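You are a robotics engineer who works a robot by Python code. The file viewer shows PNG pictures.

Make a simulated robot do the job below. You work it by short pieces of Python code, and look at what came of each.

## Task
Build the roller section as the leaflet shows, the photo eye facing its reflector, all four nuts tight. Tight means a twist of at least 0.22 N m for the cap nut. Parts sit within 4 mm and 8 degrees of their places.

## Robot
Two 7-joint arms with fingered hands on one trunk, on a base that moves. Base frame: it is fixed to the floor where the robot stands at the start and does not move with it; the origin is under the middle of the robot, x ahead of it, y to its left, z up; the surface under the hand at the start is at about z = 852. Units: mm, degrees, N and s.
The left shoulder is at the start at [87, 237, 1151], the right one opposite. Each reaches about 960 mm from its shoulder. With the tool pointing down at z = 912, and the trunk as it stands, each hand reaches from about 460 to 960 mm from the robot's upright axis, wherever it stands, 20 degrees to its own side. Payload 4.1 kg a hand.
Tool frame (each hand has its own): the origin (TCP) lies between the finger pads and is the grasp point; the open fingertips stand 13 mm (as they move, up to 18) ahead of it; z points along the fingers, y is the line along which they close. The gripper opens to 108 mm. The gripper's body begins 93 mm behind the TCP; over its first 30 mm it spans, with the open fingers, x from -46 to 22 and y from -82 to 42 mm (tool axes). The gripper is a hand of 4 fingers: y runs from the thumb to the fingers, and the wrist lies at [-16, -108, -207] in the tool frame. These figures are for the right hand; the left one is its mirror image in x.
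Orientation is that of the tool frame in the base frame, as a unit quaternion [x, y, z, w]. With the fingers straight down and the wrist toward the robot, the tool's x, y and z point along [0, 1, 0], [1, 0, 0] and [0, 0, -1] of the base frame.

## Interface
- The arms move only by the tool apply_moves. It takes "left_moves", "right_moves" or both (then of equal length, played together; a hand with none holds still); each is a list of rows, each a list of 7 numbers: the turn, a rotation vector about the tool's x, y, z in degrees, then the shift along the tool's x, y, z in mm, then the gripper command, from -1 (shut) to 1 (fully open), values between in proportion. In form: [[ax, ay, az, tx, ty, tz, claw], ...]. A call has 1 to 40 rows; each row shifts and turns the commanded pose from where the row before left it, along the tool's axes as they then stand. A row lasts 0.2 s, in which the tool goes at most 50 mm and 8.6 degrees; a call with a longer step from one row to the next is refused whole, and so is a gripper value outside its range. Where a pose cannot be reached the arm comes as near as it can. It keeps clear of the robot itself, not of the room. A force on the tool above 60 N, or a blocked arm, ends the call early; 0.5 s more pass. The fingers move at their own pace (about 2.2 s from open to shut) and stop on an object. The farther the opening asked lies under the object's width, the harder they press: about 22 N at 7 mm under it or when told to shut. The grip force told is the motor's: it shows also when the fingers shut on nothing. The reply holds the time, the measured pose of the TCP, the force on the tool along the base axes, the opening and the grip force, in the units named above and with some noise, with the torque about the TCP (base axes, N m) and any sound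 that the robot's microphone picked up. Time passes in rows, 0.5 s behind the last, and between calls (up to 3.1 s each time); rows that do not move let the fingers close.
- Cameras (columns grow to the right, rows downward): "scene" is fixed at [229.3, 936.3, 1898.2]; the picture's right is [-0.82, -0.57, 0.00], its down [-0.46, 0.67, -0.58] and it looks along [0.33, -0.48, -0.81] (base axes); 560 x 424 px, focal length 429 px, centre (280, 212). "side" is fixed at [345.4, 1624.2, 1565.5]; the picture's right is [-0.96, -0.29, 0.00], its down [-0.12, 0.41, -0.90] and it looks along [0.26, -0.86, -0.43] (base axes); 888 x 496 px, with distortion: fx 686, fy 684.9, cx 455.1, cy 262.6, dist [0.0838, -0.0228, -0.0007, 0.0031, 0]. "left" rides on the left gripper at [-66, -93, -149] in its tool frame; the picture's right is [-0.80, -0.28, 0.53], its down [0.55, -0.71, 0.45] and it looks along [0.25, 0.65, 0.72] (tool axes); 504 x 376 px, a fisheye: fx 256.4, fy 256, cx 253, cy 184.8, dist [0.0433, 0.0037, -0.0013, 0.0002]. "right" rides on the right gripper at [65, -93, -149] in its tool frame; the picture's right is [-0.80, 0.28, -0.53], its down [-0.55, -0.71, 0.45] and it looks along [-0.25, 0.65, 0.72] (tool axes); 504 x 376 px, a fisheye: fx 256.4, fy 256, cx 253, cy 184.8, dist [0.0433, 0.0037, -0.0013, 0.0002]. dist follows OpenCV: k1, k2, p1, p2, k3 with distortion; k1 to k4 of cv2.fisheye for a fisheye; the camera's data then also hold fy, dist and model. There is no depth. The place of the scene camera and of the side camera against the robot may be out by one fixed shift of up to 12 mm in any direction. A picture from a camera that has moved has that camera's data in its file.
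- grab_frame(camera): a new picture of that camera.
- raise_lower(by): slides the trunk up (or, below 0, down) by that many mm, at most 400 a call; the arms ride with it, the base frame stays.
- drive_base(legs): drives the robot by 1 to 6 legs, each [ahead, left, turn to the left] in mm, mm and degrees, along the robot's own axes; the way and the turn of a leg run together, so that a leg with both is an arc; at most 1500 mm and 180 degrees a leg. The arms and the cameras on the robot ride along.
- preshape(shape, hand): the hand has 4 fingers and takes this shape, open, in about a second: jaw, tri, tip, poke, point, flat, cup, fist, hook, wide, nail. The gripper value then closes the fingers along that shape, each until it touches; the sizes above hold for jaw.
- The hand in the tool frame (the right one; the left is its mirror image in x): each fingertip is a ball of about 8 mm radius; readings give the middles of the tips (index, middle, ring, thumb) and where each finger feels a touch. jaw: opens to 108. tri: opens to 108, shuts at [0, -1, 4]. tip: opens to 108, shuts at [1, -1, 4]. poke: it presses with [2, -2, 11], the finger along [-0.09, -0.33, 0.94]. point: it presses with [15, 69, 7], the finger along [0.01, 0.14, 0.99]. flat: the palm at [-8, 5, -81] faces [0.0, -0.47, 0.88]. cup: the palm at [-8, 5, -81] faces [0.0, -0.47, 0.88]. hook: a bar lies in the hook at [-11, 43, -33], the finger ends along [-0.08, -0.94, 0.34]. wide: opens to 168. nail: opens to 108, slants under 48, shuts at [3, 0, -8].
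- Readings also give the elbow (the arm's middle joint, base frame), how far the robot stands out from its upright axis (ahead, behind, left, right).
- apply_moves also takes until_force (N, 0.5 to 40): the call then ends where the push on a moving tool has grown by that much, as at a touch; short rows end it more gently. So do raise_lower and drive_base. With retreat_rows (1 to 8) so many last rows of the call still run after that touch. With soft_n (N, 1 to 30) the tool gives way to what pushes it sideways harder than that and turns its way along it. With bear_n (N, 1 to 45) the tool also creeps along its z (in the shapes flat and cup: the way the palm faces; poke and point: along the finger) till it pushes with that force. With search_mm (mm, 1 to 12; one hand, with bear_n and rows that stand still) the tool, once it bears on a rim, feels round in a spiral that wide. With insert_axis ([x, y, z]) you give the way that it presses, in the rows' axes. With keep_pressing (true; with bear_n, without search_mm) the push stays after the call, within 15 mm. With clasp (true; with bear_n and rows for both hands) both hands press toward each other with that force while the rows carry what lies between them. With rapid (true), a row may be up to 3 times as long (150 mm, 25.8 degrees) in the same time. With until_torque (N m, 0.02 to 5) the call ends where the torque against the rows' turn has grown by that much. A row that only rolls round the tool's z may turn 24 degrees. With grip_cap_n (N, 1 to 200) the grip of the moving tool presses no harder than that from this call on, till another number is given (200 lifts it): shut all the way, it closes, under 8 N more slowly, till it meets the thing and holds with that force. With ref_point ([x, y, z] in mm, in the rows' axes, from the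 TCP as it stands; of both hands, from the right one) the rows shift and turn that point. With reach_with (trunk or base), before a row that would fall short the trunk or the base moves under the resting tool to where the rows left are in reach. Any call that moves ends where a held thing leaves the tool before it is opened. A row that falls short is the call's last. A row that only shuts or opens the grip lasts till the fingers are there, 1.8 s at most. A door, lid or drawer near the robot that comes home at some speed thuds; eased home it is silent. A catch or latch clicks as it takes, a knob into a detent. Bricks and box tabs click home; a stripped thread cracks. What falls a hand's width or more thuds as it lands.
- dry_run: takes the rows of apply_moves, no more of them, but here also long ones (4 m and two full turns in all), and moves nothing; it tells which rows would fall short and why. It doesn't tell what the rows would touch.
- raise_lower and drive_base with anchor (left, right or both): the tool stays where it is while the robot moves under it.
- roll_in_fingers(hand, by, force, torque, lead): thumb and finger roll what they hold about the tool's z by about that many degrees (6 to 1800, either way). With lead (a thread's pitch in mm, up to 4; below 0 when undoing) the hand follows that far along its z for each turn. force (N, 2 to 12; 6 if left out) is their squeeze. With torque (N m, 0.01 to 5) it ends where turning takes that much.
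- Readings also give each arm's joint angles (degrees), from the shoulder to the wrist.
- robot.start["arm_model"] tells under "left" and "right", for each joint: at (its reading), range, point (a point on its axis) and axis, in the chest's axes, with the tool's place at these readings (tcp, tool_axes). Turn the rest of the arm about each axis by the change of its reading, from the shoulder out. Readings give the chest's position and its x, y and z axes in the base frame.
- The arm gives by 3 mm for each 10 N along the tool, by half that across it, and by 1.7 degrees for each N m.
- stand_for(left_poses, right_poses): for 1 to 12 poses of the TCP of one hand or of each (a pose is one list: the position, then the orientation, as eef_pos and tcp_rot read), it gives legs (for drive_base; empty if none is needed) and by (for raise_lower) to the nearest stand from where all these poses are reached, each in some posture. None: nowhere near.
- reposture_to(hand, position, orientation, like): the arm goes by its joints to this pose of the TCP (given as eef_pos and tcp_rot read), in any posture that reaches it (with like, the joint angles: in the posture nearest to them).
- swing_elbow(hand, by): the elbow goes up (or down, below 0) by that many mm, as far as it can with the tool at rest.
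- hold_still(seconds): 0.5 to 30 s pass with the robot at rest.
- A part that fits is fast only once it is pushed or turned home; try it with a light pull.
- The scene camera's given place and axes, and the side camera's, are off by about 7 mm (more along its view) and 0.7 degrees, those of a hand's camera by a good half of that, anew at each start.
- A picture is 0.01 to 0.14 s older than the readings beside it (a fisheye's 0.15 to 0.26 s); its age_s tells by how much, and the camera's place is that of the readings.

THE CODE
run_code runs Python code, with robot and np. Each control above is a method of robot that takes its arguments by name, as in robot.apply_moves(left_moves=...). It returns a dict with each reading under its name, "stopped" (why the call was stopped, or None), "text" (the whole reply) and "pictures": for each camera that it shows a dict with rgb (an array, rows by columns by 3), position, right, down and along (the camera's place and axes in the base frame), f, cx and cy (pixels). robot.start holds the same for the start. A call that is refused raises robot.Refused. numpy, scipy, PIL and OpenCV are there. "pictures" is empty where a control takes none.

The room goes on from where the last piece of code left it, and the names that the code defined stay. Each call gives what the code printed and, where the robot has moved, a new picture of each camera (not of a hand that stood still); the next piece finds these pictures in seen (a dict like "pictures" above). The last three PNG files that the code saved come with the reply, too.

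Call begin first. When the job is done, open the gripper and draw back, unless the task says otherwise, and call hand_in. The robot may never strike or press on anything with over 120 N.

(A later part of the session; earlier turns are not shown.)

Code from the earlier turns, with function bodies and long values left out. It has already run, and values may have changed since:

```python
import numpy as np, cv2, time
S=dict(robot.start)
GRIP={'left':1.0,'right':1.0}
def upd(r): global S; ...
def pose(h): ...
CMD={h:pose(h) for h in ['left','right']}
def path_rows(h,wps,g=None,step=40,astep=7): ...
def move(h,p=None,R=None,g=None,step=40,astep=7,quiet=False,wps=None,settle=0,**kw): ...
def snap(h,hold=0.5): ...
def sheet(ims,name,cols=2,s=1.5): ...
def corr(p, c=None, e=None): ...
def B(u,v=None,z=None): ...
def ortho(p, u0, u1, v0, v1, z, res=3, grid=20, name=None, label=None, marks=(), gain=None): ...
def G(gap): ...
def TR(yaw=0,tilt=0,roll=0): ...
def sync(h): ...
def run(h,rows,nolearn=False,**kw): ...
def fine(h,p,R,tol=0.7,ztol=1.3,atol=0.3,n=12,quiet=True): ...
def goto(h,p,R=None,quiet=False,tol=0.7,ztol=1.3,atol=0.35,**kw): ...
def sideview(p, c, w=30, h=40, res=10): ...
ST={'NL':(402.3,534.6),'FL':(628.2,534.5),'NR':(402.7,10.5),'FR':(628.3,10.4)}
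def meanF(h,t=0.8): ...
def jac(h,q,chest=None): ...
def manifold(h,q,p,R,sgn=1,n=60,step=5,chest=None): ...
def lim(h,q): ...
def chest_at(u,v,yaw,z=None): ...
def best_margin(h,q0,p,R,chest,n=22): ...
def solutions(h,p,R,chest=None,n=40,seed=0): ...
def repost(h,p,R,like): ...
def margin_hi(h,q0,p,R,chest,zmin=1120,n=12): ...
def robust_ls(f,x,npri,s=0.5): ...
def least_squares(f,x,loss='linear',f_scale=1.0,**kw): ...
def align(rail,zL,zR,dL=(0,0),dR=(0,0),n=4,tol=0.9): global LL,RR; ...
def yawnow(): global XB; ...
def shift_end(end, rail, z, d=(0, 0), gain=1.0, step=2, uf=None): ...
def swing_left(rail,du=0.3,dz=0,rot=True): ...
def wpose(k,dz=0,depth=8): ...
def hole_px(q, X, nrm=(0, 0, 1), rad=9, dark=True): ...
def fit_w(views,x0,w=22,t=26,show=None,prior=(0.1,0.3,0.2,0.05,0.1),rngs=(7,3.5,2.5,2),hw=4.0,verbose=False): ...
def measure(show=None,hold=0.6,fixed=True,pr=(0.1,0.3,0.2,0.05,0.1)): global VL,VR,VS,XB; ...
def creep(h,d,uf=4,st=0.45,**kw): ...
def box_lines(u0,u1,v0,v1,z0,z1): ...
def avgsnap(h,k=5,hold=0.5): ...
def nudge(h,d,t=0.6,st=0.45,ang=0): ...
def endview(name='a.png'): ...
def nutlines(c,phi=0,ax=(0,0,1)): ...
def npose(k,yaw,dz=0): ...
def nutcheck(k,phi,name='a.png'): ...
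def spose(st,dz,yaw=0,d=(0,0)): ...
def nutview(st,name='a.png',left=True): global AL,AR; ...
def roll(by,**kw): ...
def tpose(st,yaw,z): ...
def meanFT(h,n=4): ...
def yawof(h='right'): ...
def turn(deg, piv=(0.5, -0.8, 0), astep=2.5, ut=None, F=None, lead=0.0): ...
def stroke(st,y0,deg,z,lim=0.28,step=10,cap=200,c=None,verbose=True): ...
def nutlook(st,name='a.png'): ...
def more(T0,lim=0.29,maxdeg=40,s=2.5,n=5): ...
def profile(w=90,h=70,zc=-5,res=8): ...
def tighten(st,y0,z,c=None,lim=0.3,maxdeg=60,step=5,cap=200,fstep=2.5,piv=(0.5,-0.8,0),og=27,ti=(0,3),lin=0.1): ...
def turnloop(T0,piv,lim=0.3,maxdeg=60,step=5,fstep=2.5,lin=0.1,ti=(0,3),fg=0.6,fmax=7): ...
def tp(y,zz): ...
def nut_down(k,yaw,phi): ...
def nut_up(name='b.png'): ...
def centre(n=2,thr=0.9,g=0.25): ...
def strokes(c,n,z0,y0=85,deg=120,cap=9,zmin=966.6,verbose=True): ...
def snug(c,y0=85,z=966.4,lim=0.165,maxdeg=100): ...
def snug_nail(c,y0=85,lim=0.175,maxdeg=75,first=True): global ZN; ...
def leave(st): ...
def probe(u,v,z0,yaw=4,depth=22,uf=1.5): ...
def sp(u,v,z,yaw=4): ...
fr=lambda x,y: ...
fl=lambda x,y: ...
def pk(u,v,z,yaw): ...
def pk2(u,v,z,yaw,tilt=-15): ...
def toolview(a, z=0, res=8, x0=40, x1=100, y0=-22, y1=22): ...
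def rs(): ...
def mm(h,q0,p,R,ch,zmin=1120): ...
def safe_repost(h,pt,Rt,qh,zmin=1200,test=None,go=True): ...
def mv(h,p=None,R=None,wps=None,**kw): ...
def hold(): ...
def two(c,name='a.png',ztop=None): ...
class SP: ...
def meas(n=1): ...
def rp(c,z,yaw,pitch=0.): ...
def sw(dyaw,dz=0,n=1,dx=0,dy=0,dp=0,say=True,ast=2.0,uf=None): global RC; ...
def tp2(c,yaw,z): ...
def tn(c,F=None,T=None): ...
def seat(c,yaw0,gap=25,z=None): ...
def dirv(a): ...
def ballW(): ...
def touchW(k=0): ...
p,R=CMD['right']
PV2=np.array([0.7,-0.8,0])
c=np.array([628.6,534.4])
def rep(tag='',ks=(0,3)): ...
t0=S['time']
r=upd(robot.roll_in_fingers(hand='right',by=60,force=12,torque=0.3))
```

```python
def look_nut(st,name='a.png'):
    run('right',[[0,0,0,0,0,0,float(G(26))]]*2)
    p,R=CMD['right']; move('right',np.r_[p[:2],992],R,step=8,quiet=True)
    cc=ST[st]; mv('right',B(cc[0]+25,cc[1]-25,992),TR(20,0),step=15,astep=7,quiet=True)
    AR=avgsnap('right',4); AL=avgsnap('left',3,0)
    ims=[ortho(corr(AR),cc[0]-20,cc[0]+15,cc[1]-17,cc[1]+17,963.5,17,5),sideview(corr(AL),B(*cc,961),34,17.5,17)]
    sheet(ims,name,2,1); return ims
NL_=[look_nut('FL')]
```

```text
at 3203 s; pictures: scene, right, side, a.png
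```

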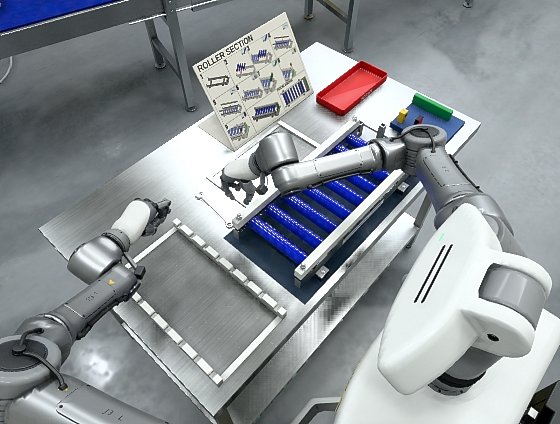

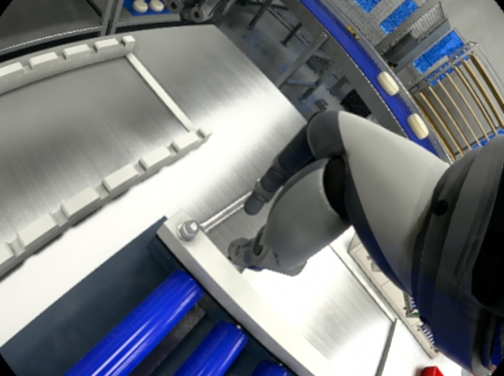

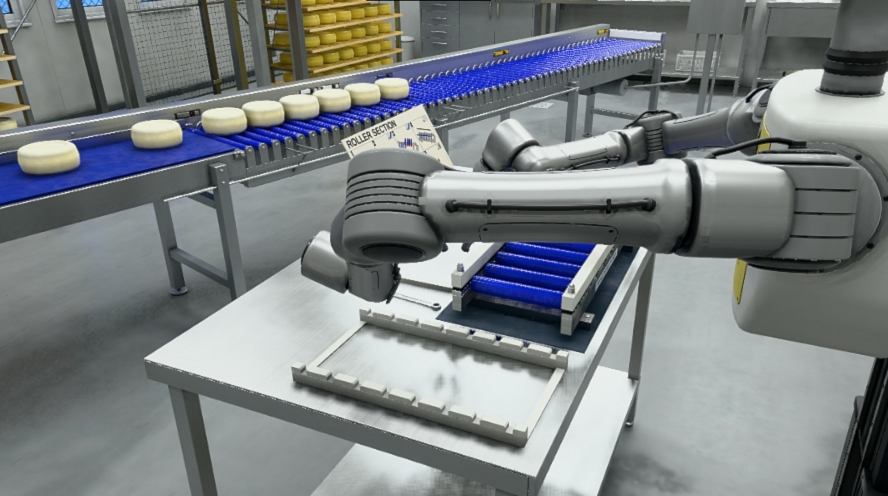

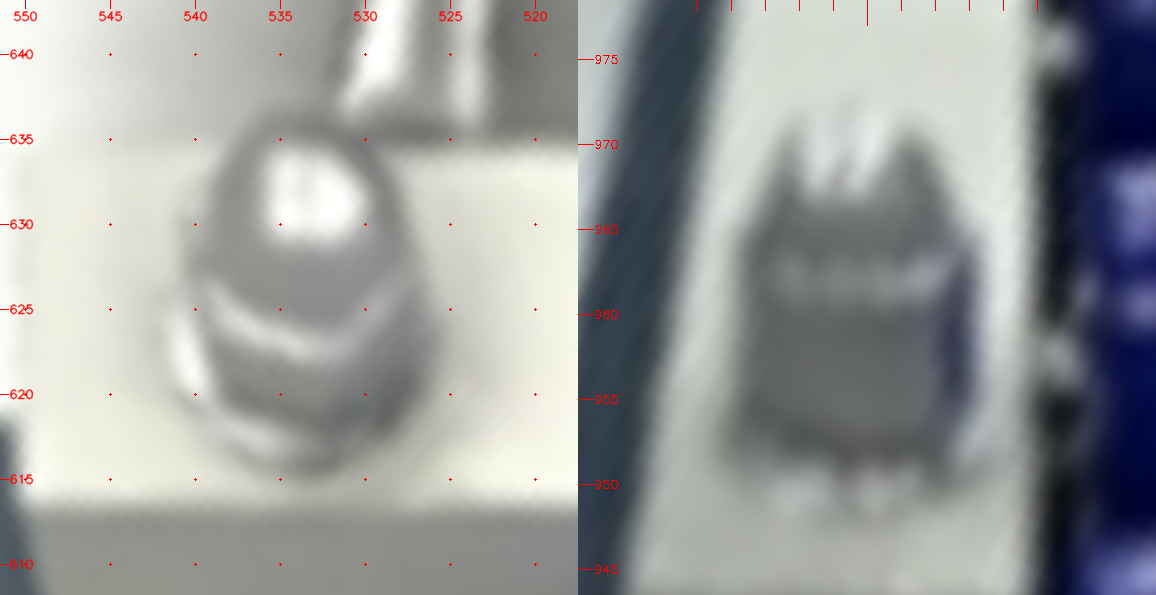

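```python
c=np.array([628.4,534.2])
def pinch(yaw,z,gap=25):
    run('right',[[0,0,0,0,0,0,float(G(gap))]]*2,grip_cap_n=200)
    p,R=CMD['right']
    if p[2]>975:
        mv('right',*tp2(c,yaw,max(p[2],985)),step=15,astep=7,quiet=True)
        r=mv('right',*tp2(c,yaw,z+2),step=5,quiet=True,until_force=3)
    else: move('right',*tp2(c,yaw,z+1),astep=7,quiet=True)
    move('right',*tp2(c,yaw,z),step=2,quiet=True); fine('right',*tp2(c,yaw,z),0.8,0.8,0.6)
    rep('open')
    run('right',[[0,0,0,0,0,0,-1.]],grip_cap_n=200); rep('shut')
pinch(40,965.5)
for i in range(12):
    r=turn(5,piv=PV2,astep=5); rep()
    if np.linalg.norm(S['right_wrist_force'])>14 or S['right_finger_gap']<2: break
```

```text
open 40.1 z 966.2 Tn -0.02 Ft [-0.3 -0.1 -0.1] 25.4 0.1 touch [None, [1.3, -9.5, 3.4]] tips [[0.4, 19.8, 3.8], [-0.5, -22.4, 2.6]]
shut 39.7 z 965.6 Tn -0.174 Ft [-4.5 -0.6 -0.3] 6.4 22.2 touch [[3.7, 14.5, 12.7], [1.0, -5.9, 2.3]] tips [[1.4, 12.0, 4.9], [0.1, -11.5, 2.6]]
 34.6 z 965.8 Tn -0.043 Ft [-5.9  0.3  0.5] 6.0 21.8 touch [[2.8, 11.0, 10.0], [0.9, -6.2, 3.3]] tips [[1.1, 11.6, 4.8], [0.1, -11.5, 2.6]]
 29.7 z 967.2 Tn -0.05 Ft [-6.1 -0.3 -0.1] 7.1 21.6 touch [[3.2, 8.3, 5.2], [1.9, -5.7, 3.2]] tips [[0.3, 11.2, 5.1], [0.1, -11.5, 2.6]]
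 24.9 z 965.8 Tn -0.087 Ft [-8.6 -1.2  0.7] 7.2 22.2 touch [[3.6, 8.0, 7.0], [1.8, -6.2, 1.8]] tips [[0.8, 9.6, 3.7], [0.1, -10.2, 1.9]]
 19.8 z 965.8 Tn 0.018 Ft [-9.9  0.1  0.5] 6.7 22.5 touch [[4.2, 7.2, 6.5], [2.4, -6.5, 2.1]] tips [[0.8, 9.6, 3.7], [0.1, -10.2, 1.9]]
 14.9 z 966.0 Tn -0.018 Ft [-12.3  -0.2  -0.8] 6.8 21.9 touch [[4.1, 5.3, 4.5], [3.0, -6.2, 1.9]] tips [[1.8, 8.7, 3.9], [0.1, -10.2, 1.9]]
 9.8 z 966.1 Tn 0.049 Ft [-12.6   0.9   0.2] 6.1 21.9 touch [[3.0, 4.0, 4.1], [4.0, -6.4, 1.8]] tips [[1.4, 7.7, 4.4], [0.1, -10.2, 1.9]]
 4.8 z 965.9 Tn 0.048 Ft [-12.8   0.3  -0.5] 6.1 22.2 touch [[3.5, 3.8, 4.5], [4.3, -5.8, 1.2]] tips [[2.4, 7.7, 4.3], [1.3, -10.7, 1.8]]
 -0.2 z 965.9 Tn 0.111 Ft [-15.1   1.6  -0.7] 6.2 22.2 touch [[2.1, 3.8, 4.1], [5.0, -7.0, 1.9]] tips [[2.4, 7.7, 4.3], [1.3, -10.7, 1.8]]
at 3217 s; pictures: scene, right, side
```

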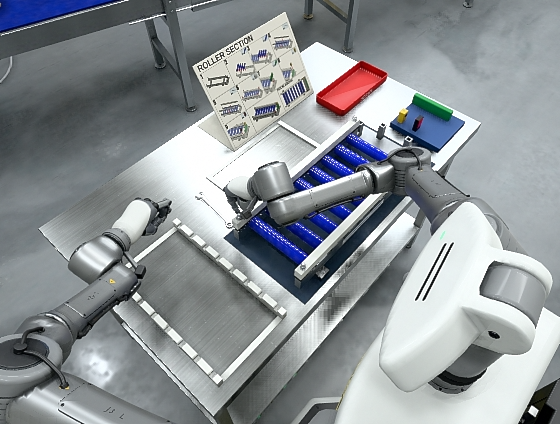

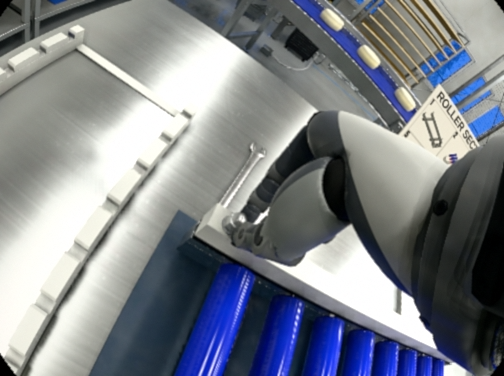

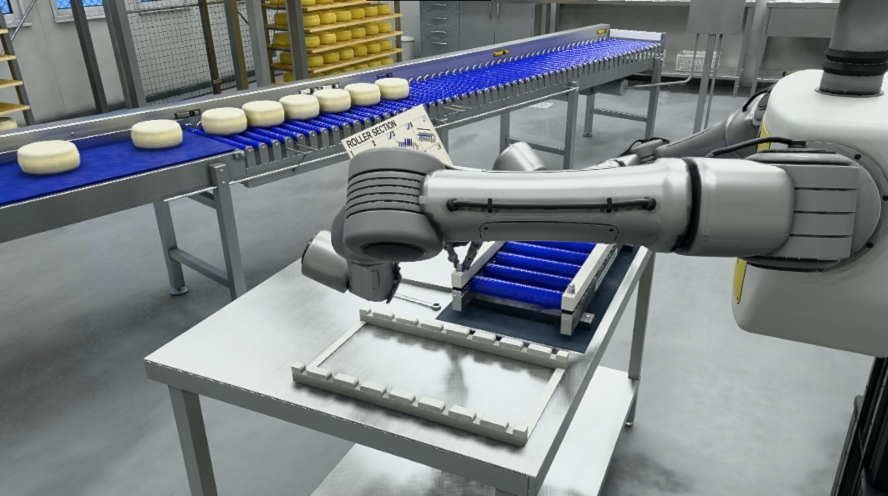

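```python
run('right',[[0,0,0,0,0,0,float(G(25))]]*2)
PV3=np.array([0.6,-1.0,3.3]); TILT=-4
def tp3(yaw,z): R=TR(yaw,TILT); return B(c[0],c[1],z)-R.apply(PV3),R      # z = height of the ball pair
def twist(y0,y1,z,ast=5,ut=None,**kw):
    n=int(np.ceil(abs(y1-y0)/ast)); wps=[tp3(y0+(y1-y0)*i/n,z) for i in range(1,n+1)]
    if ut: kw['until_torque']=ut
    r=run('right',path_rows('right',wps,astep=8.5),nolearn=True,**kw); return r
def pinch3(yaw,z,gap=24,say=True):
    run('right',[[0,0,0,0,0,0,float(G(gap))]]*1,grip_cap_n=200)
    p,R=CMD['right']
    if p[2]>975:
        mv('right',*tp3(yaw,max(p[2],985)),step=15,astep=7,quiet=True)
        r=mv('right',*tp3(yaw,z+2),step=5,quiet=True,until_force=3)
    else:
        ya=yawof(); move('right',wps=[tp3(y,z+1) for y in np.linspace(ya,yaw,int(abs(yaw-ya)/7.4)+2)[1:]],astep=8,quiet=True)
    move('right',*tp3(yaw,z),step=2,quiet=True); fine('right',*tp3(yaw,z),0.7,0.7,0.6)
    run('right',[[0,0,0,0,0,0,-1.]],grip_cap_n=200)
    if say: rep('shut')
p,R=CMD['right']; move('right',p+[0,0,25],R,step=6,quiet=True)
# false triggers in free air
for ut in (0.05,0.08,0.12):
    move('right',*tp3(40,990),astep=8,quiet=True); r=twist(40,10,990,ut=ut); print(ut,r['stopped'])
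for ut in (0.15,0.2):
    pinch3(40,963.0); r=twist(40,10,963.0,ut=ut); print(ut,r['stopped']); rep()
```

```text
0.05 None
0.08 None
0.12 None
shut 40.1 z 965.8 Tn -0.058 Ft [-0.9  2.2  0.3] 11.5 22.1 touch [[2.1, 6.4, 4.3], [1.1, -7.5, 1.9]] tips [[1.9, 10.1, 4.2], [0.3, -12.2, 2.0]]
0.15 stopped in row 5 (right hand): the torque grew by the amount asked; the commanded pose is now the measured one
 21.9 z 965.7 Tn 0.101 Ft [0.5 1.8 0. ] 11.7 21.6 touch [[0.9, 5.8, 4.2], [2.0, -8.1, 1.3]] tips [[2.6, 9.7, 4.1], [-0.4, -12.6, 1.7]]
shut 40.1 z 967.3 Tn -0.035 Ft [4.3 0.9 0.1] 8.7 22.0 touch [[2.5, 5.0, 4.8], [0.6, -7.4, 2.8]] tips [[2.3, 8.9, 4.4], [-0.2, -13.1, 1.9]]
0.2 None
 10.2 z 966.1 Tn -0.055 Ft [10.9  1.5 -0.7] 8.0 21.9 touch [[0.1, 3.8, 4.3], [-2.7, -7.0, 1.9]] tips [[2.7, 7.9, 4.6], [1.7, -11.5, 2.7]]
at 3251 s; pictures: scene, right, left, side
```

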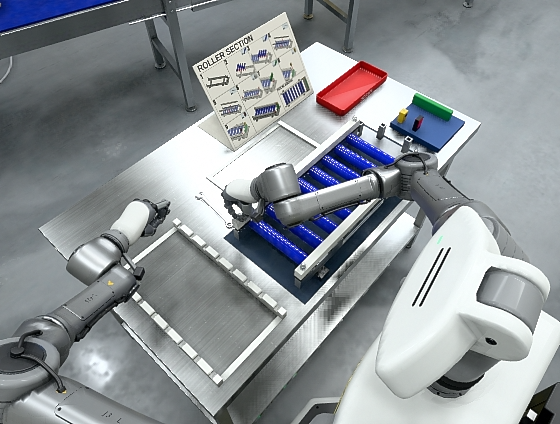

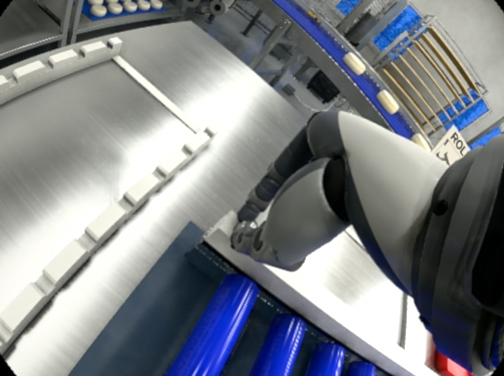

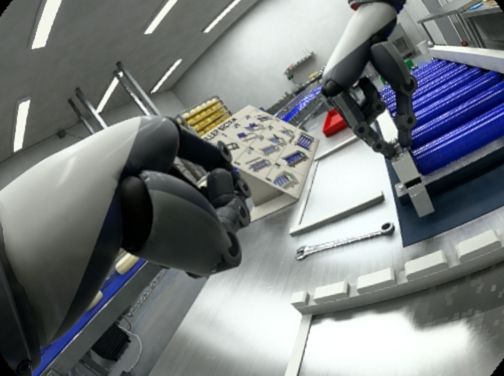

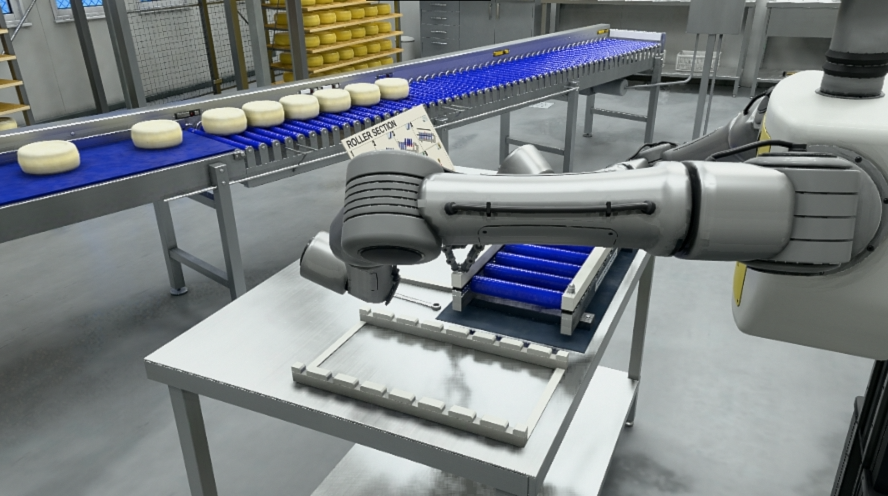

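```python
ims=look_nut('FL')
pinch3(37,963.0)
for dx in (1,1,1,-1,-1,-1,-1,-1,-1,1,1,1):
    run('right',[[0,0,0,dx,0,0,-1.]],nolearn=True); p,R=pose('right'); F1=R.inv().apply(S['right_wrist_force'])
    F2=R.inv().apply(meanF('right',0.5)); p,R=pose('right')
    print(dx,'nut in tool',R.inv().apply(B(*c,963)-p).round(1),F1.round(1),F2.round(1),S['right_touch'][0],S['right_touch'][3])
```

```text
shut 36.6 z 965.2 Tn -0.247 Ft [ 4.  -0.2  0.7] 10.3 22.0 touch [[1.1, 6.2, 3.6], [-5.8, -17.8, 11.5]] tips [[1.0, 9.7, 3.8], [-0.5, -15.9, 2.5]]
1 nut in tool [-1.7 -1.2  2.3] [ 2.5 -0.5  0.3] [ 2.8 -1.  -0.5] [1.0, 5.8, 4.3] [-5.4, -16.7, 11.0]
1 nut in tool [-2.1 -0.9  2.3] [ 2.9 -0.  -0.4] [2.4 0.6 0.1] [0.5, 5.4, 3.9] [-6.3, -15.8, 10.9]
1 nut in tool [-3.4 -1.9  1.8] [ 1.3 -0.3 -0. ] [ 0.6 -0.4 -0.2] [2.0, 5.6, 4.1] [-5.3, -14.6, 9.7]
-1 nut in tool [-3.5 -1.8  1.8] [3.  0.9 0.5] [ 3.5  0.6 -0.1] [0.3, 5.7, 4.3] [-5.1, -14.6, 9.6]
-1 nut in tool [-3.4 -1.7  1.8] [5.6 0.2 0.8] [ 5.3  0.4 -0.7] [0.9, 5.7, 4.3] [-4.6, -16.0, 9.4]
-1 nut in tool [-3.3 -1.8  1.8] [ 7.8 -0.4 -0.6] [ 7.6 -0.6  0.2] [2.0, 6.1, 3.7] [-4.9, -15.2, 10.2]
-1 nut in tool [-3.3 -1.7  1.8] [10.8 -0.5 -0.3] [10.1 -1.4  0.3] [1.8, 5.3, 3.0] [-6.0, -14.6, 10.8]
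-1 nut in tool [-3.3 -1.9  1.6] [10.3 -1.7 -0.7] [12.  -1.5  0.4] [1.0, 5.4, 3.1] [-5.0, -14.5, 9.8]
-1 nut in tool [-3.4 -1.9  1.6] [12.6 -0.4  0.5] [12.3 -1.5  0.1] [1.2, 4.8, 2.8] [-5.5, -14.4, 10.5]
1 nut in tool [-3.4 -1.9  1.6] [12.1 -1.3 -0.1] [12.  -1.1 -0.2] [1.0, 4.8, 3.1] [-5.1, -15.4, 10.1]
1 nut in tool [-3.3 -1.8  1.7] [10.1  0.2  0.2] [9.9 1.3 0.2] [1.4, 5.4, 3.9] [-5.1, -14.8, 9.7]
1 nut in tool [-3.4 -1.9  1.7] [7.6 0.4 0.6] [ 8.1 -0.1  0.3] [1.0, 5.0, 4.3] [-5.3, -14.2, 10.2]
at 3278 s; pictures: scene, right, side, a.png
```

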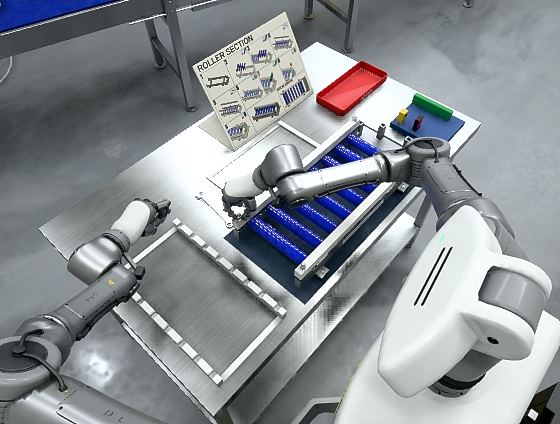

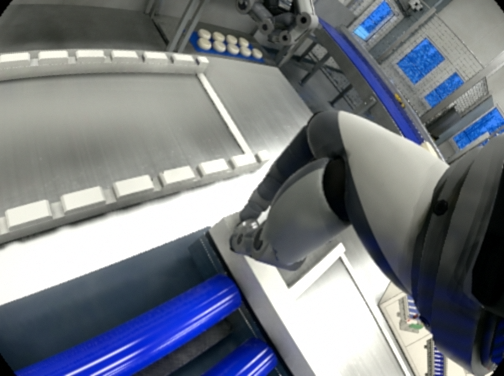

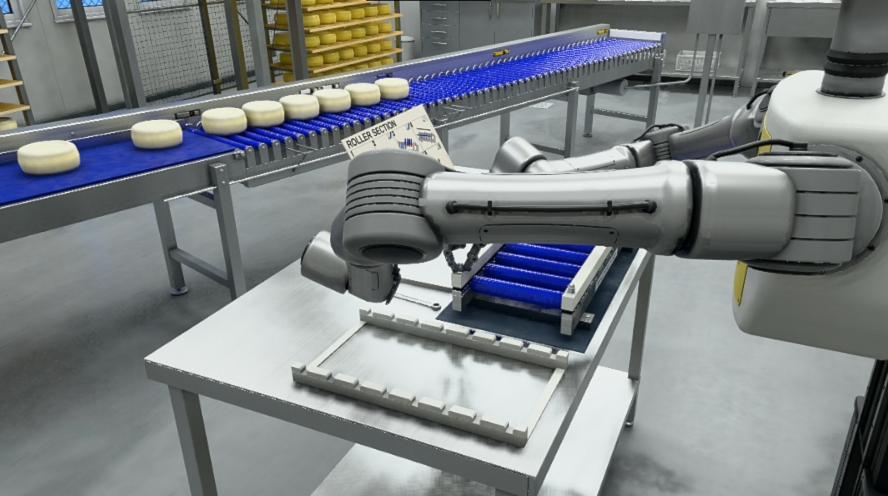

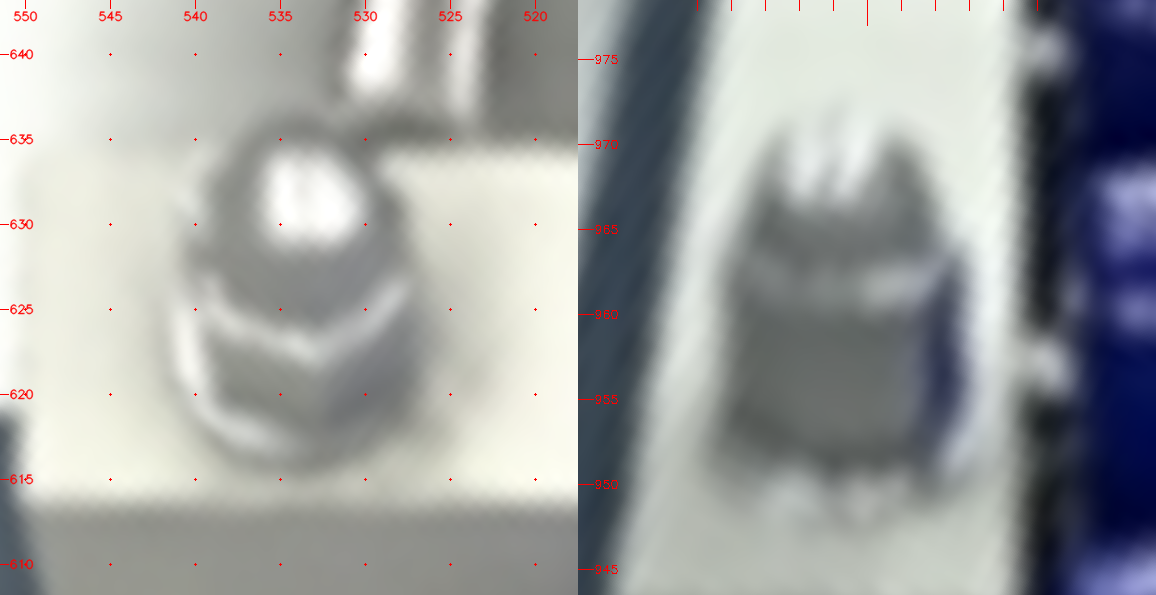

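```python
run('right',[[0,0,0,0,0,0,float(G(25))]]*2)
p,R=CMD['right']; move('right',p+[0,0,30],R,step=6,quiet=True)
upd(robot.preshape(shape='tri',hand='right')); GRIP['right']=1
run('right',[[0,0,0,0,0,0,float(G(15))]]*3,grip_cap_n=200)
PV3=np.array([0.0,2.0,3.5]); TILT=0
mv('right',*tp3(97,985),step=15,astep=7,quiet=True); print(S['right_fingertips'])
r=mv('right',*tp3(97,970),step=4,quiet=True,until_force=3)
goto('right',*tp3(97,967),tol=0.8)
r=creep('right',[0,0,-8],uf=2.5,st=0.6); rep('down',(0,1,3))
r=run('right',[[0,0,0,0,0,0,-1.]],grip_cap_n=200); rep('shut',(0,1,3))
meanF('right',0.5); rep('',(0,1,3))
b=snap('left',0); a=rs()
sheet([ortho(corr(a),c[0]-25,c[0]+25,c[1]-25,c[1]+25,962,13,5),sideview(corr(b),B(c[0],c[1],965),60,25,13)],'a.png',2,1)
```

```text
[[9.3, 15.2, 3.7], [-9.4, 15.0, 4.5], [-26.9, -7.9, -58.9], [-0.2, -15.7, 3.1]]
goto right True T [628.6  532.63 969.2 ] err [-0.02 -0.41  1.3 ] [ 0.    0.23 -0.13] elb [ 396.  185. 1197.] gap 15.2 tries 0
 creep [628.34 531.58 966.  ] stopped in row 12 (right hand): the force on the tool changed by as much as was asked; the commanded pose now lies on the row's line, as far along as the tool got [-0.6, 0.3, 0.3]
down 97.1 z 966.0 Tn -0.022 Ft [ 0.6  0.3 -0.3] 15.8 0.1 touch [None, None, [3.6, -18.3, 12.3]] tips [[9.0, 15.5, 4.5], [-9.4, 15.0, 4.5], [-0.2, -15.7, 3.1]]
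shut 97.2 z 965.5 Tn 0.063 Ft [-0.6  2.3  0.4] 6.7 22.1 touch [[4.3, 9.3, 3.9], [-4.3, 10.2, 12.1], [1.4, -3.1, 2.5]] tips [[9.4, 11.5, 4.2], [-9.1, 11.8, 4.7], [1.1, -8.8, 2.3]]
 97.2 z 965.7 Tn -0.002 Ft [-2.6  3.2 -0.5] 6.4 22.1 touch [[4.7, 9.3, 3.4], [-4.1, 9.9, 11.6], [1.2, -3.2, 3.4]] tips [[9.1, 12.4, 4.0], [-8.4, 13.0, 4.6], [0.9, -8.9, 3.6]]
at 3294 s; pictures: scene, right, side, a.png
```

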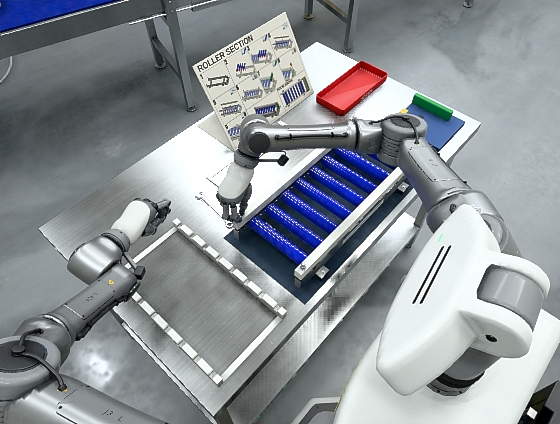

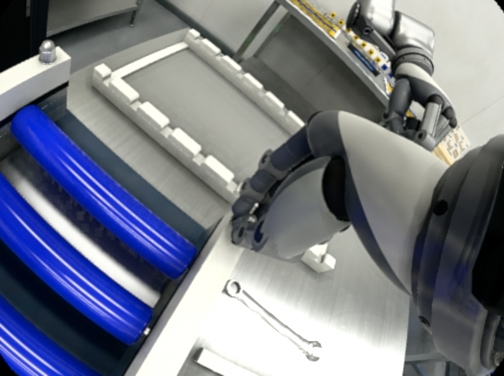

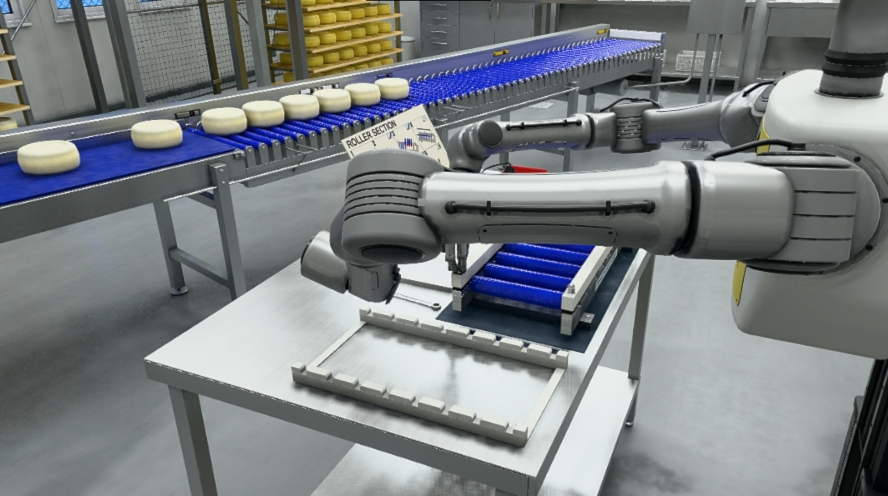

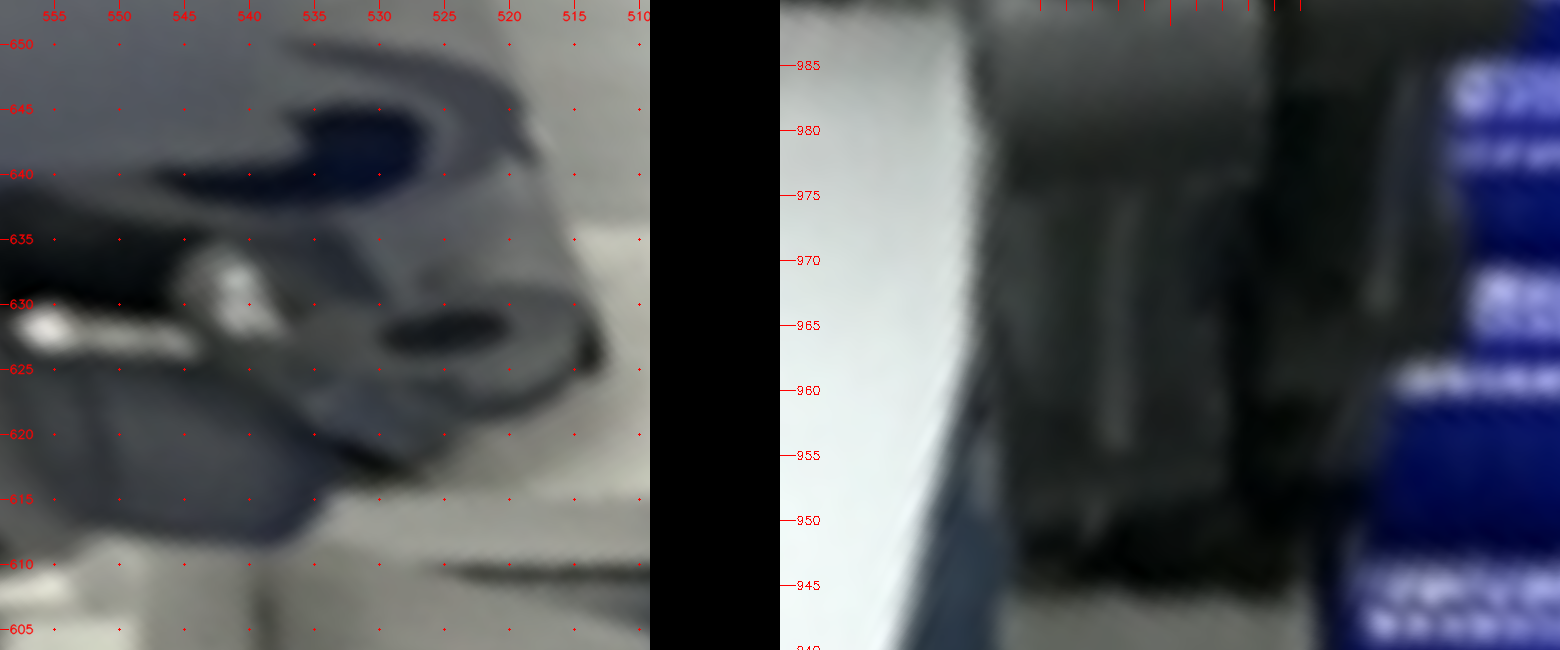

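```python
PV3=np.array([0.0,2.6,3.5]); zz=CMD['right'][0][2]-3.5+0.6
y=97
for i in range(12):
    r=twist(y,y-5,zz,ast=5); y-=5; rep('',(0,1,3))
    if np.linalg.norm(S['right_wrist_force'])>14 or S['right_finger_gap']<0.5 or tn(c)>0.36: break
```

```text
92.4 z 965.5 Tn 0.166 Ft [1.4 1.  1. ] 7.0 22.3 touch [[4.8, 8.7, 3.3], [-5.1, 10.2, 12.5], [2.3, -3.2, 2.9]] tips [[8.3, 10.9, 4.3], [-9.1, 13.0, 4.7], [0.9, -8.9, 3.6]]
 87.3 z 966.1 Tn 0.157 Ft [-0.8 -3.3  0.2] 5.4 22.0 touch [[5.3, 9.9, 4.0], [-5.1, 6.2, 3.4], [1.8, -3.8, 2.2]] tips [[9.9, 11.5, 4.2], [-11.5, 7.3, 2.9], [0.4, -8.1, 1.9]]
 82.1 z 966.8 Tn 0.056 Ft [ 6.4 -8.1 -0.6] 3.0 21.8 touch [[5.9, 9.4, 3.8], [-5.8, 0.6, -0.4], [0.9, 0.5, 1.7]] tips [[9.9, 11.5, 4.2], [-10.9, -3.5, -1.7], [1.6, -5.6, 1.9]]
 77.1 z 965.9 Tn 0.053 Ft [  5.5 -11.2  -1.3] 1.6 21.7 touch [[6.2, 10.4, 4.6], [-6.7, 1.7, 0.1], [0.0, -0.3, 2.1]] tips [[9.8, 10.8, 3.8], [-10.9, -3.8, -1.9], [1.4, -6.0, 1.8]]
 71.8 z 966.9 Tn -0.07 Ft [  9.7 -13.9  -2.5] 0.4 22.6 touch [[4.9, 6.9, 6.8], [-6.2, 6.9, -3.4], [-0.7, 1.3, 1.1]] tips [[8.8, 3.7, 3.9], [-10.9, -3.8, -1.9], [2.3, -2.9, 1.1]]
at 3298 s; pictures: scene, right, side
```

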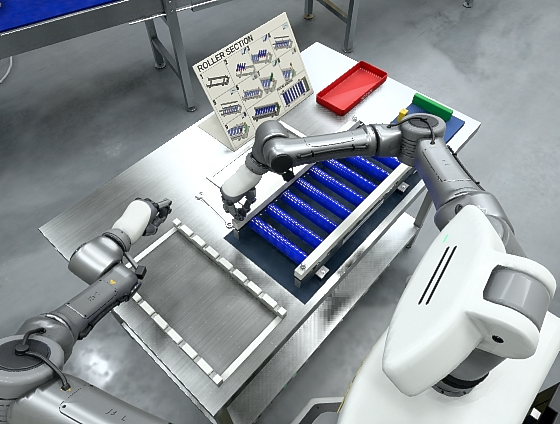

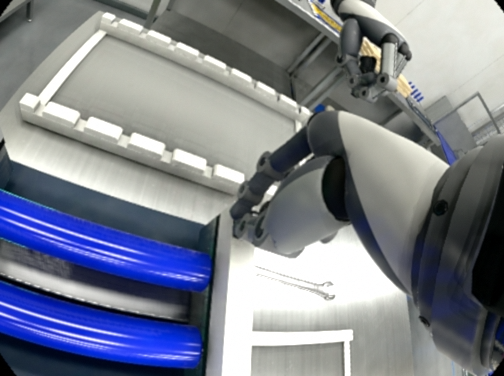

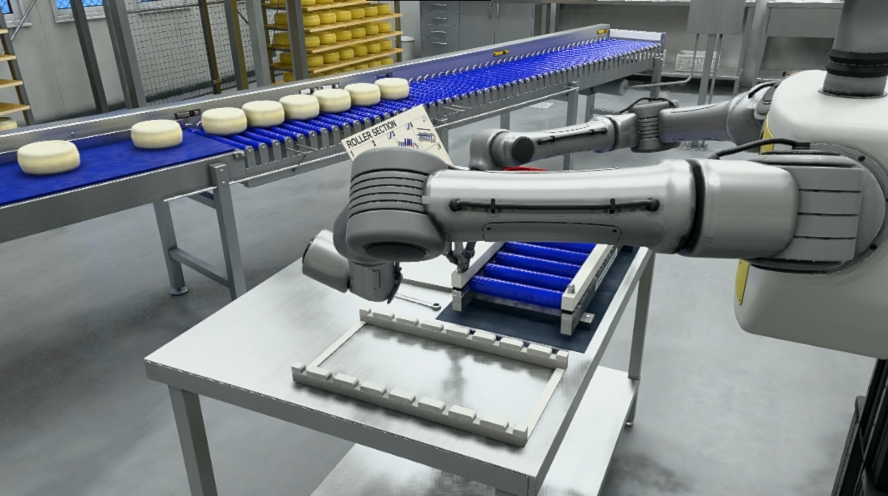

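```python
run('right',[[0,0,0,0,0,0,float(G(25))]]*2)
p,R=CMD['right']; move('right',p+[0,0,30],R,step=6,quiet=True)
upd(robot.preshape(shape='tip',hand='right')); GRIP['right']=1
ims=look_nut('FL')
PV3=np.array([0.8,-1.0,3.3]); TILT=0
run('right',[[0,0,0,0,0,0,float(G(18))]]*2,grip_cap_n=200)
mv('right',*tp3(96,985),step=15,astep=7,quiet=True)
r=mv('right',*tp3(96,970),step=4,quiet=True,until_force=3)
goto('right',*tp3(96,966),tol=0.7)
r=creep('right',[0,0,-6],uf=2.5,st=0.6); rep('down')
nudge('right',(0,0,0.8))
r=run('right',[[0,0,0,0,0,0,-1.]],grip_cap_n=200); rep('shut')
for dx in (1,1,1,-1,-1,-1,-1,-1,-1,1,1,1):
    run('right',[[0,0,0,dx,0,0,-1.]],nolearn=True); p,R=pose('right'); F1=R.inv().apply(S['right_wrist_force'])
    F2=R.inv().apply(meanF('right',0.5)); p,R=pose('right')
    print(dx,'nut in tool',R.inv().apply(B(*c,963)-p).round(1),F1.round(1),F2.round(1),S['right_touch'][0],S['right_touch'][3],S['right_fingertips'][0],S['right_fingertips'][3])
```

```text
goto right False T [629.27 534.43 969.4 ] err [-0.06  0.86 -0.1 ] [ 0.11 -0.12 -0.1 ] elb [ 398.  185. 1202.] gap 17.5 tries 7
 creep [628.41 534.82 966.  ] stopped in row 6 (right hand): the force on the tool changed by as much as was asked; the commanded pose now lies on the row's line, as far along as the tool got [0.8, 0.7, 0.7]
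down 96.1 z 966.0 Tn 0.01 Ft [-0.8  0.7 -0.7] 17.5 0.1 touch [None, [3.0, -21.0, 12.6]] tips [[-0.2, 16.2, 3.9], [0.0, -19.0, 3.1]]
 nudge (0, 0, 0.8) [628.12 535.49 967.2 ] F [-0.12  0.16 -0.05] [0.0, 0.03, 0.03]
shut 96.1 z 966.9 Tn -0.001 Ft [-0.9 -0.9 -0.7] 7.8 22.0 touch [[1.0, 6.5, 4.1], [1.0, -6.6, 2.9]] tips [[1.9, 11.1, 4.4], [-0.8, -12.0, 3.2]]
1 nut in tool [ 0.2 -1.   3.9] [-1.6 -1.3 -0.3] [-1.7 -1.2  0.5] [1.2, 6.4, 3.9] [1.3, -6.8, 3.4] [1.9, 11.1, 4.4] [-0.8, -12.0, 3.2]
1 nut in tool [-0.3 -1.   3.8] [-5.1 -2.6  0. ] [-4.2 -1.6 -0.1] [1.5, 6.2, 3.4] [0.8, -6.3, 3.6] [1.9, 11.1, 4.4] [-0.8, -12.0, 3.2]
1 nut in tool [-0.4 -1.   3.8] [-5.4 -1.2 -0.1] [-5.9 -1.5  0.2] [0.3, 6.2, 4.3] [0.8, -6.0, 4.1] [1.9, 11.1, 4.4] [-0.8, -12.0, 3.2]
-1 nut in tool [-0.1 -1.   3.8] [-4.  -0.9  0.7] [-3.5 -1.   0.1] [0.9, 6.3, 4.3] [1.1, -7.0, 3.0] [1.9, 11.1, 4.4] [-0.8, -12.0, 3.2]
-1 nut in tool [-0.  -1.   3.8] [-3.3 -1.  -0.4] [-2.9 -1.   0.1] [0.9, 6.1, 3.9] [0.6, -7.0, 2.1] [1.9, 11.1, 4.4] [-0.8, -12.0, 3.2]
-1 nut in tool [ 0.2 -1.1  3.8] [-1.1 -2.6 -0.3] [-1.7 -2.6 -0.4] [1.6, 6.5, 4.2] [0.7, -7.4, 2.8] [1.7, 10.5, 4.3] [-0.8, -12.0, 3.2]
-1 nut in tool [ 1.3 -0.9  4.2] [ 0.7 -0.8 -1. ] [ 1.2 -1.   0.1] [2.0, 6.0, 4.0] [1.0, -5.2, 2.9] [1.6, 10.5, 3.9] [1.3, -12.1, 2.9]
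-1 nut in tool [ 1.6 -1.1  4. ] [ 4.  -0.3 -1.2] [ 3.8 -1.4 -0.2] [1.9, 5.9, 4.0] [0.4, -7.4, 2.2] [1.6, 10.5, 3.9] [-0.7, -12.1, 3.0]
-1 nut in tool [ 1.9 -1.3  3.8] [ 5.5  0.6 -0.1] [ 5.6  0.1 -0.5] [1.7, 7.3, 4.2] [0.4, -5.7, 3.1] [1.6, 10.5, 3.9] [-0.7, -12.1, 3.0]
1 nut in tool [ 1.6 -1.4  3.7] [ 3.9 -0.1  0.2] [ 3.9 -0.6 -0.2] [1.9, 6.5, 4.2] [1.9, -7.1, 3.2] [1.6, 10.5, 3.9] [-0.7, -12.1, 3.0]
1 nut in tool [ 1.5 -1.4  3.7] [ 3.2 -0.6 -0.4] [ 2.8 -0.5  0.1] [2.3, 6.4, 3.8] [0.4, -6.9, 3.1] [1.6, 10.5, 3.9] [-0.7, -12.1, 3.0]
1 nut in tool [ 1.6 -1.2  4.5] [ 1.3 -1.4  0. ] [ 0.  -1.4 -0.1] [1.8, 5.6, 3.8] [1.4, -7.0, 3.6] [1.6, 10.5, 3.9] [-0.7, -12.1, 3.0]
at 3338 s; pictures: scene, right, side, a.png
```

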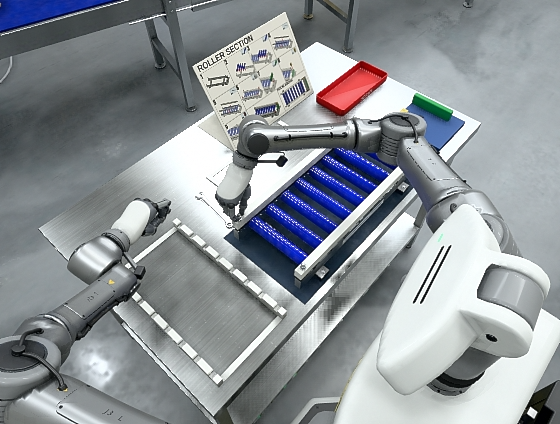

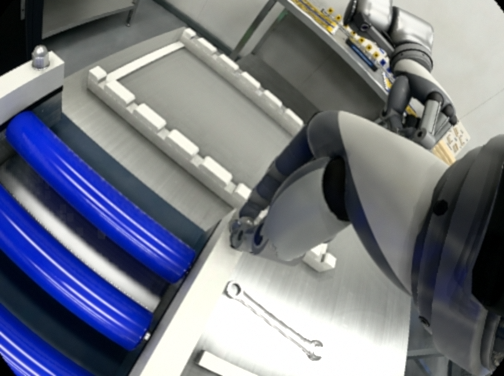

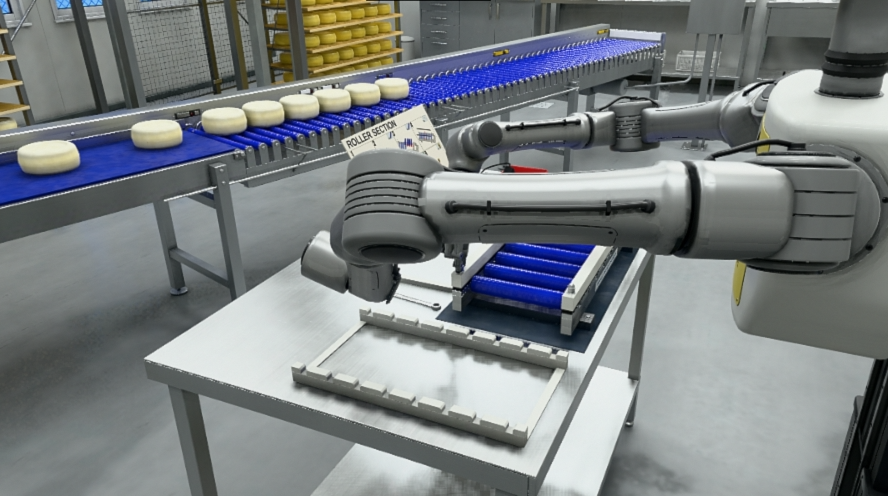

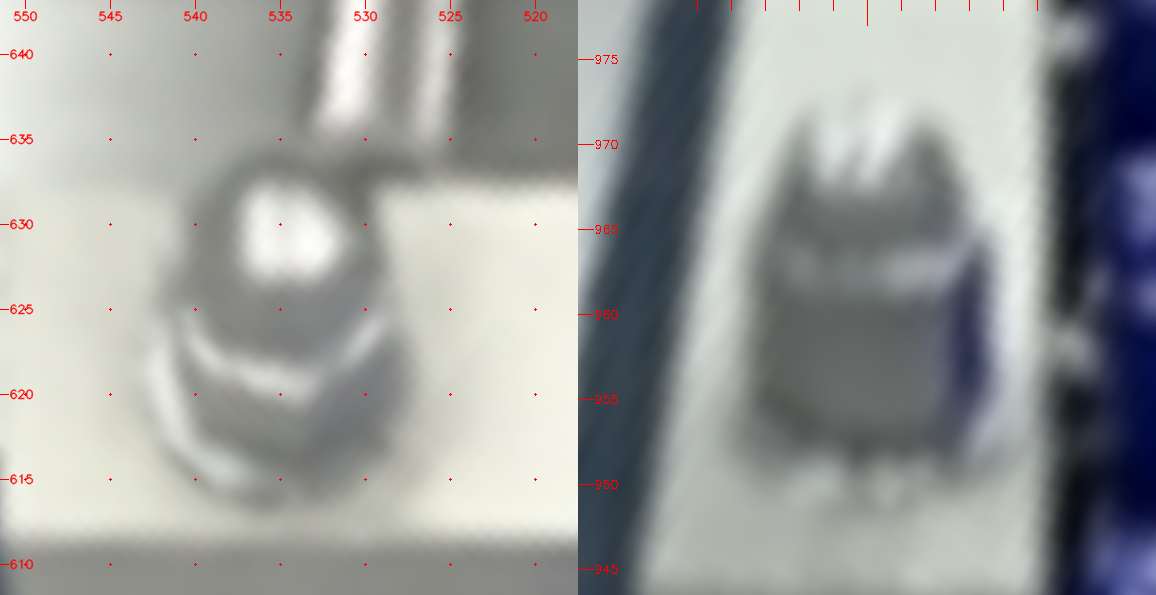

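```python
F0,T0=meanFT('right',4); print(F0,T0)
for i in range(14):
    r=turn(3,piv=(1.0,-0.5,0),astep=3); t1=tn(c); F,T=meanFT('right',1); R=pose('right')[1]
    print(round(yawof(),1),pose('right')[0][2],'Tn',round(t1,3),round(tn(c,F,T),3),R.inv().apply(F).round(1),S['right_touch'][0],S['right_touch'][3],S['right_fingertips'][0],S['right_fingertips'][3],S['right_grip_force'])
    if np.linalg.norm(F)>10 or t1>0.36: break
```

```text
[ 0.98 -0.91  0.14] [-0.    0.01 -0.02]
93.1 967.7 Tn 0.059 0.039 [-1.3  0.5 -0. ] [1.1, 5.9, 4.1] [0.7, -7.3, 3.3] [1.6, 10.5, 3.9] [-0.7, -12.1, 3.0] 21.9
90.2 967.6 Tn 0.11 0.058 [-2.2 -0.  -0.3] [1.1, 6.1, 4.0] [1.5, -7.4, 3.2] [1.6, 10.5, 3.9] [-0.7, -12.1, 3.0] 22.4
87.1 967.8 Tn 0.107 0.136 [-2.9 -0.4  0.1] [0.4, 5.8, 4.4] [1.9, -7.2, 3.3] [1.6, 10.5, 3.9] [-0.7, -12.1, 3.0] 22.0
84.4 967.9 Tn 0.137 0.127 [-2.9  0.1  0.1] [1.4, 7.0, 3.4] [1.6, -6.2, 2.4] [1.6, 10.5, 3.9] [-0.7, -12.1, 3.0] 22.3
81.6 967.9 Tn 0.197 0.167 [-2.7  0.3 -0.1] [1.0, 6.9, 4.1] [2.2, -6.9, 3.2] [1.6, 10.5, 3.9] [-0.7, -12.1, 3.0] 22.3
78.2 965.9 Tn 0.212 0.201 [-0.7  1.2 -0.1] [0.6, 7.1, 3.4] [2.0, -7.1, 2.8] [2.9, 11.4, 3.8] [-0.7, -12.1, 3.0] 22.2
75.4 967.1 Tn 0.14 0.15 [ 2.3 -0.5 -0.1] [1.0, 6.7, 4.1] [1.0, -6.4, 2.6] [2.9, 11.4, 3.8] [-0.4, -11.4, 2.4] 21.6
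72.0 966.9 Tn 0.075 0.037 [ 6.2 -1.8  0.4] [0.8, 6.7, 4.2] [-0.9, -6.7, 3.5] [2.9, 11.4, 3.8] [-0.4, -11.4, 2.4] 22.5
69.1 966.4 Tn -0.021 0.013 [14.3 -3.   0.2] [-0.6, 5.3, 2.4] [-1.8, -5.4, 2.3] [1.0, 9.0, 3.6] [0.8, -9.8, 1.8] 22.5
at 3351 s; pictures: scene, right, side
```

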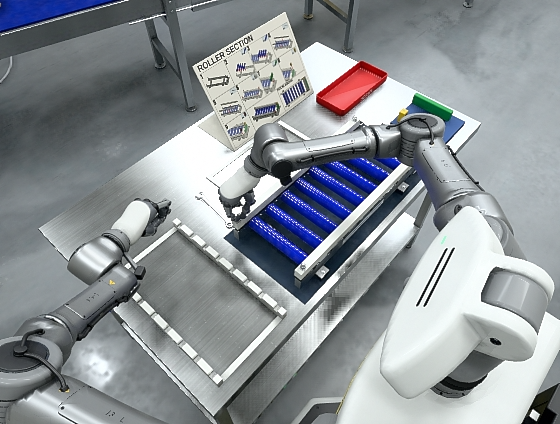

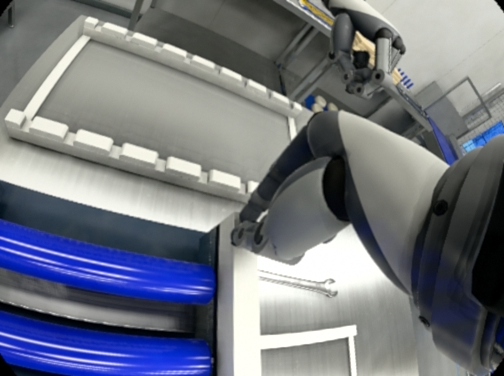

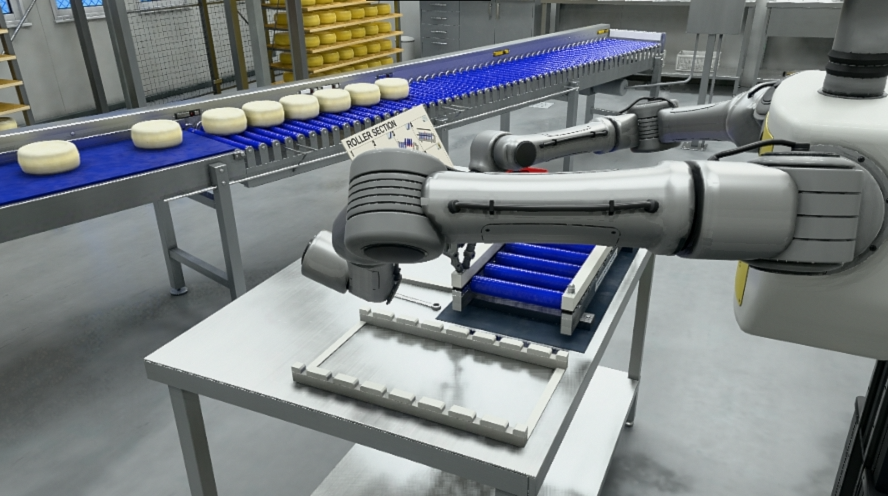

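```python
ims=look_nut('FL','b.png')
upd(robot.preshape(shape='tri',hand='right')); GRIP['right']=1
run('right',[[0,0,0,0,0,0,float(G(70))]]*4,grip_cap_n=200)
ts=[]
for i in range(3): meanF('right',0.5); ts.append(S['right_fingertips'])
ts=np.mean(ts,0); print(ts)
PV3=(ts[0]+ts[1])/2; TILT=0; c=np.array([628.4,534.4])
mv('right',*tp3(67,990),step=15,astep=7,quiet=True)
goto('right',*tp3(67,978),tol=0.7)
b=snap('left',0); a=rs()
sheet([ortho(corr(a),c[0]-35,c[0]+35,c[1]-35,c[1]+35,970,9,10),sideview(corr(b),B(c[0],c[1],985),80,35,9)],'a.png',2,1)
```

```text
[[  8.3  42.8   3.8]
 [ -9.8  42.2   4.3]
 [-27.   -8.9 -60.6]
 [ -5.3 -42.9   2.3]]
goto right True T [611.25 495.27 981.7 ] err [-0.11  0.32  0.35] [-0.14 -0.08  0.04] elb [ 330.  136. 1220.] gap 70.5 tries 0
at 3363 s; pictures: scene, right, side, b.png, a.png
```

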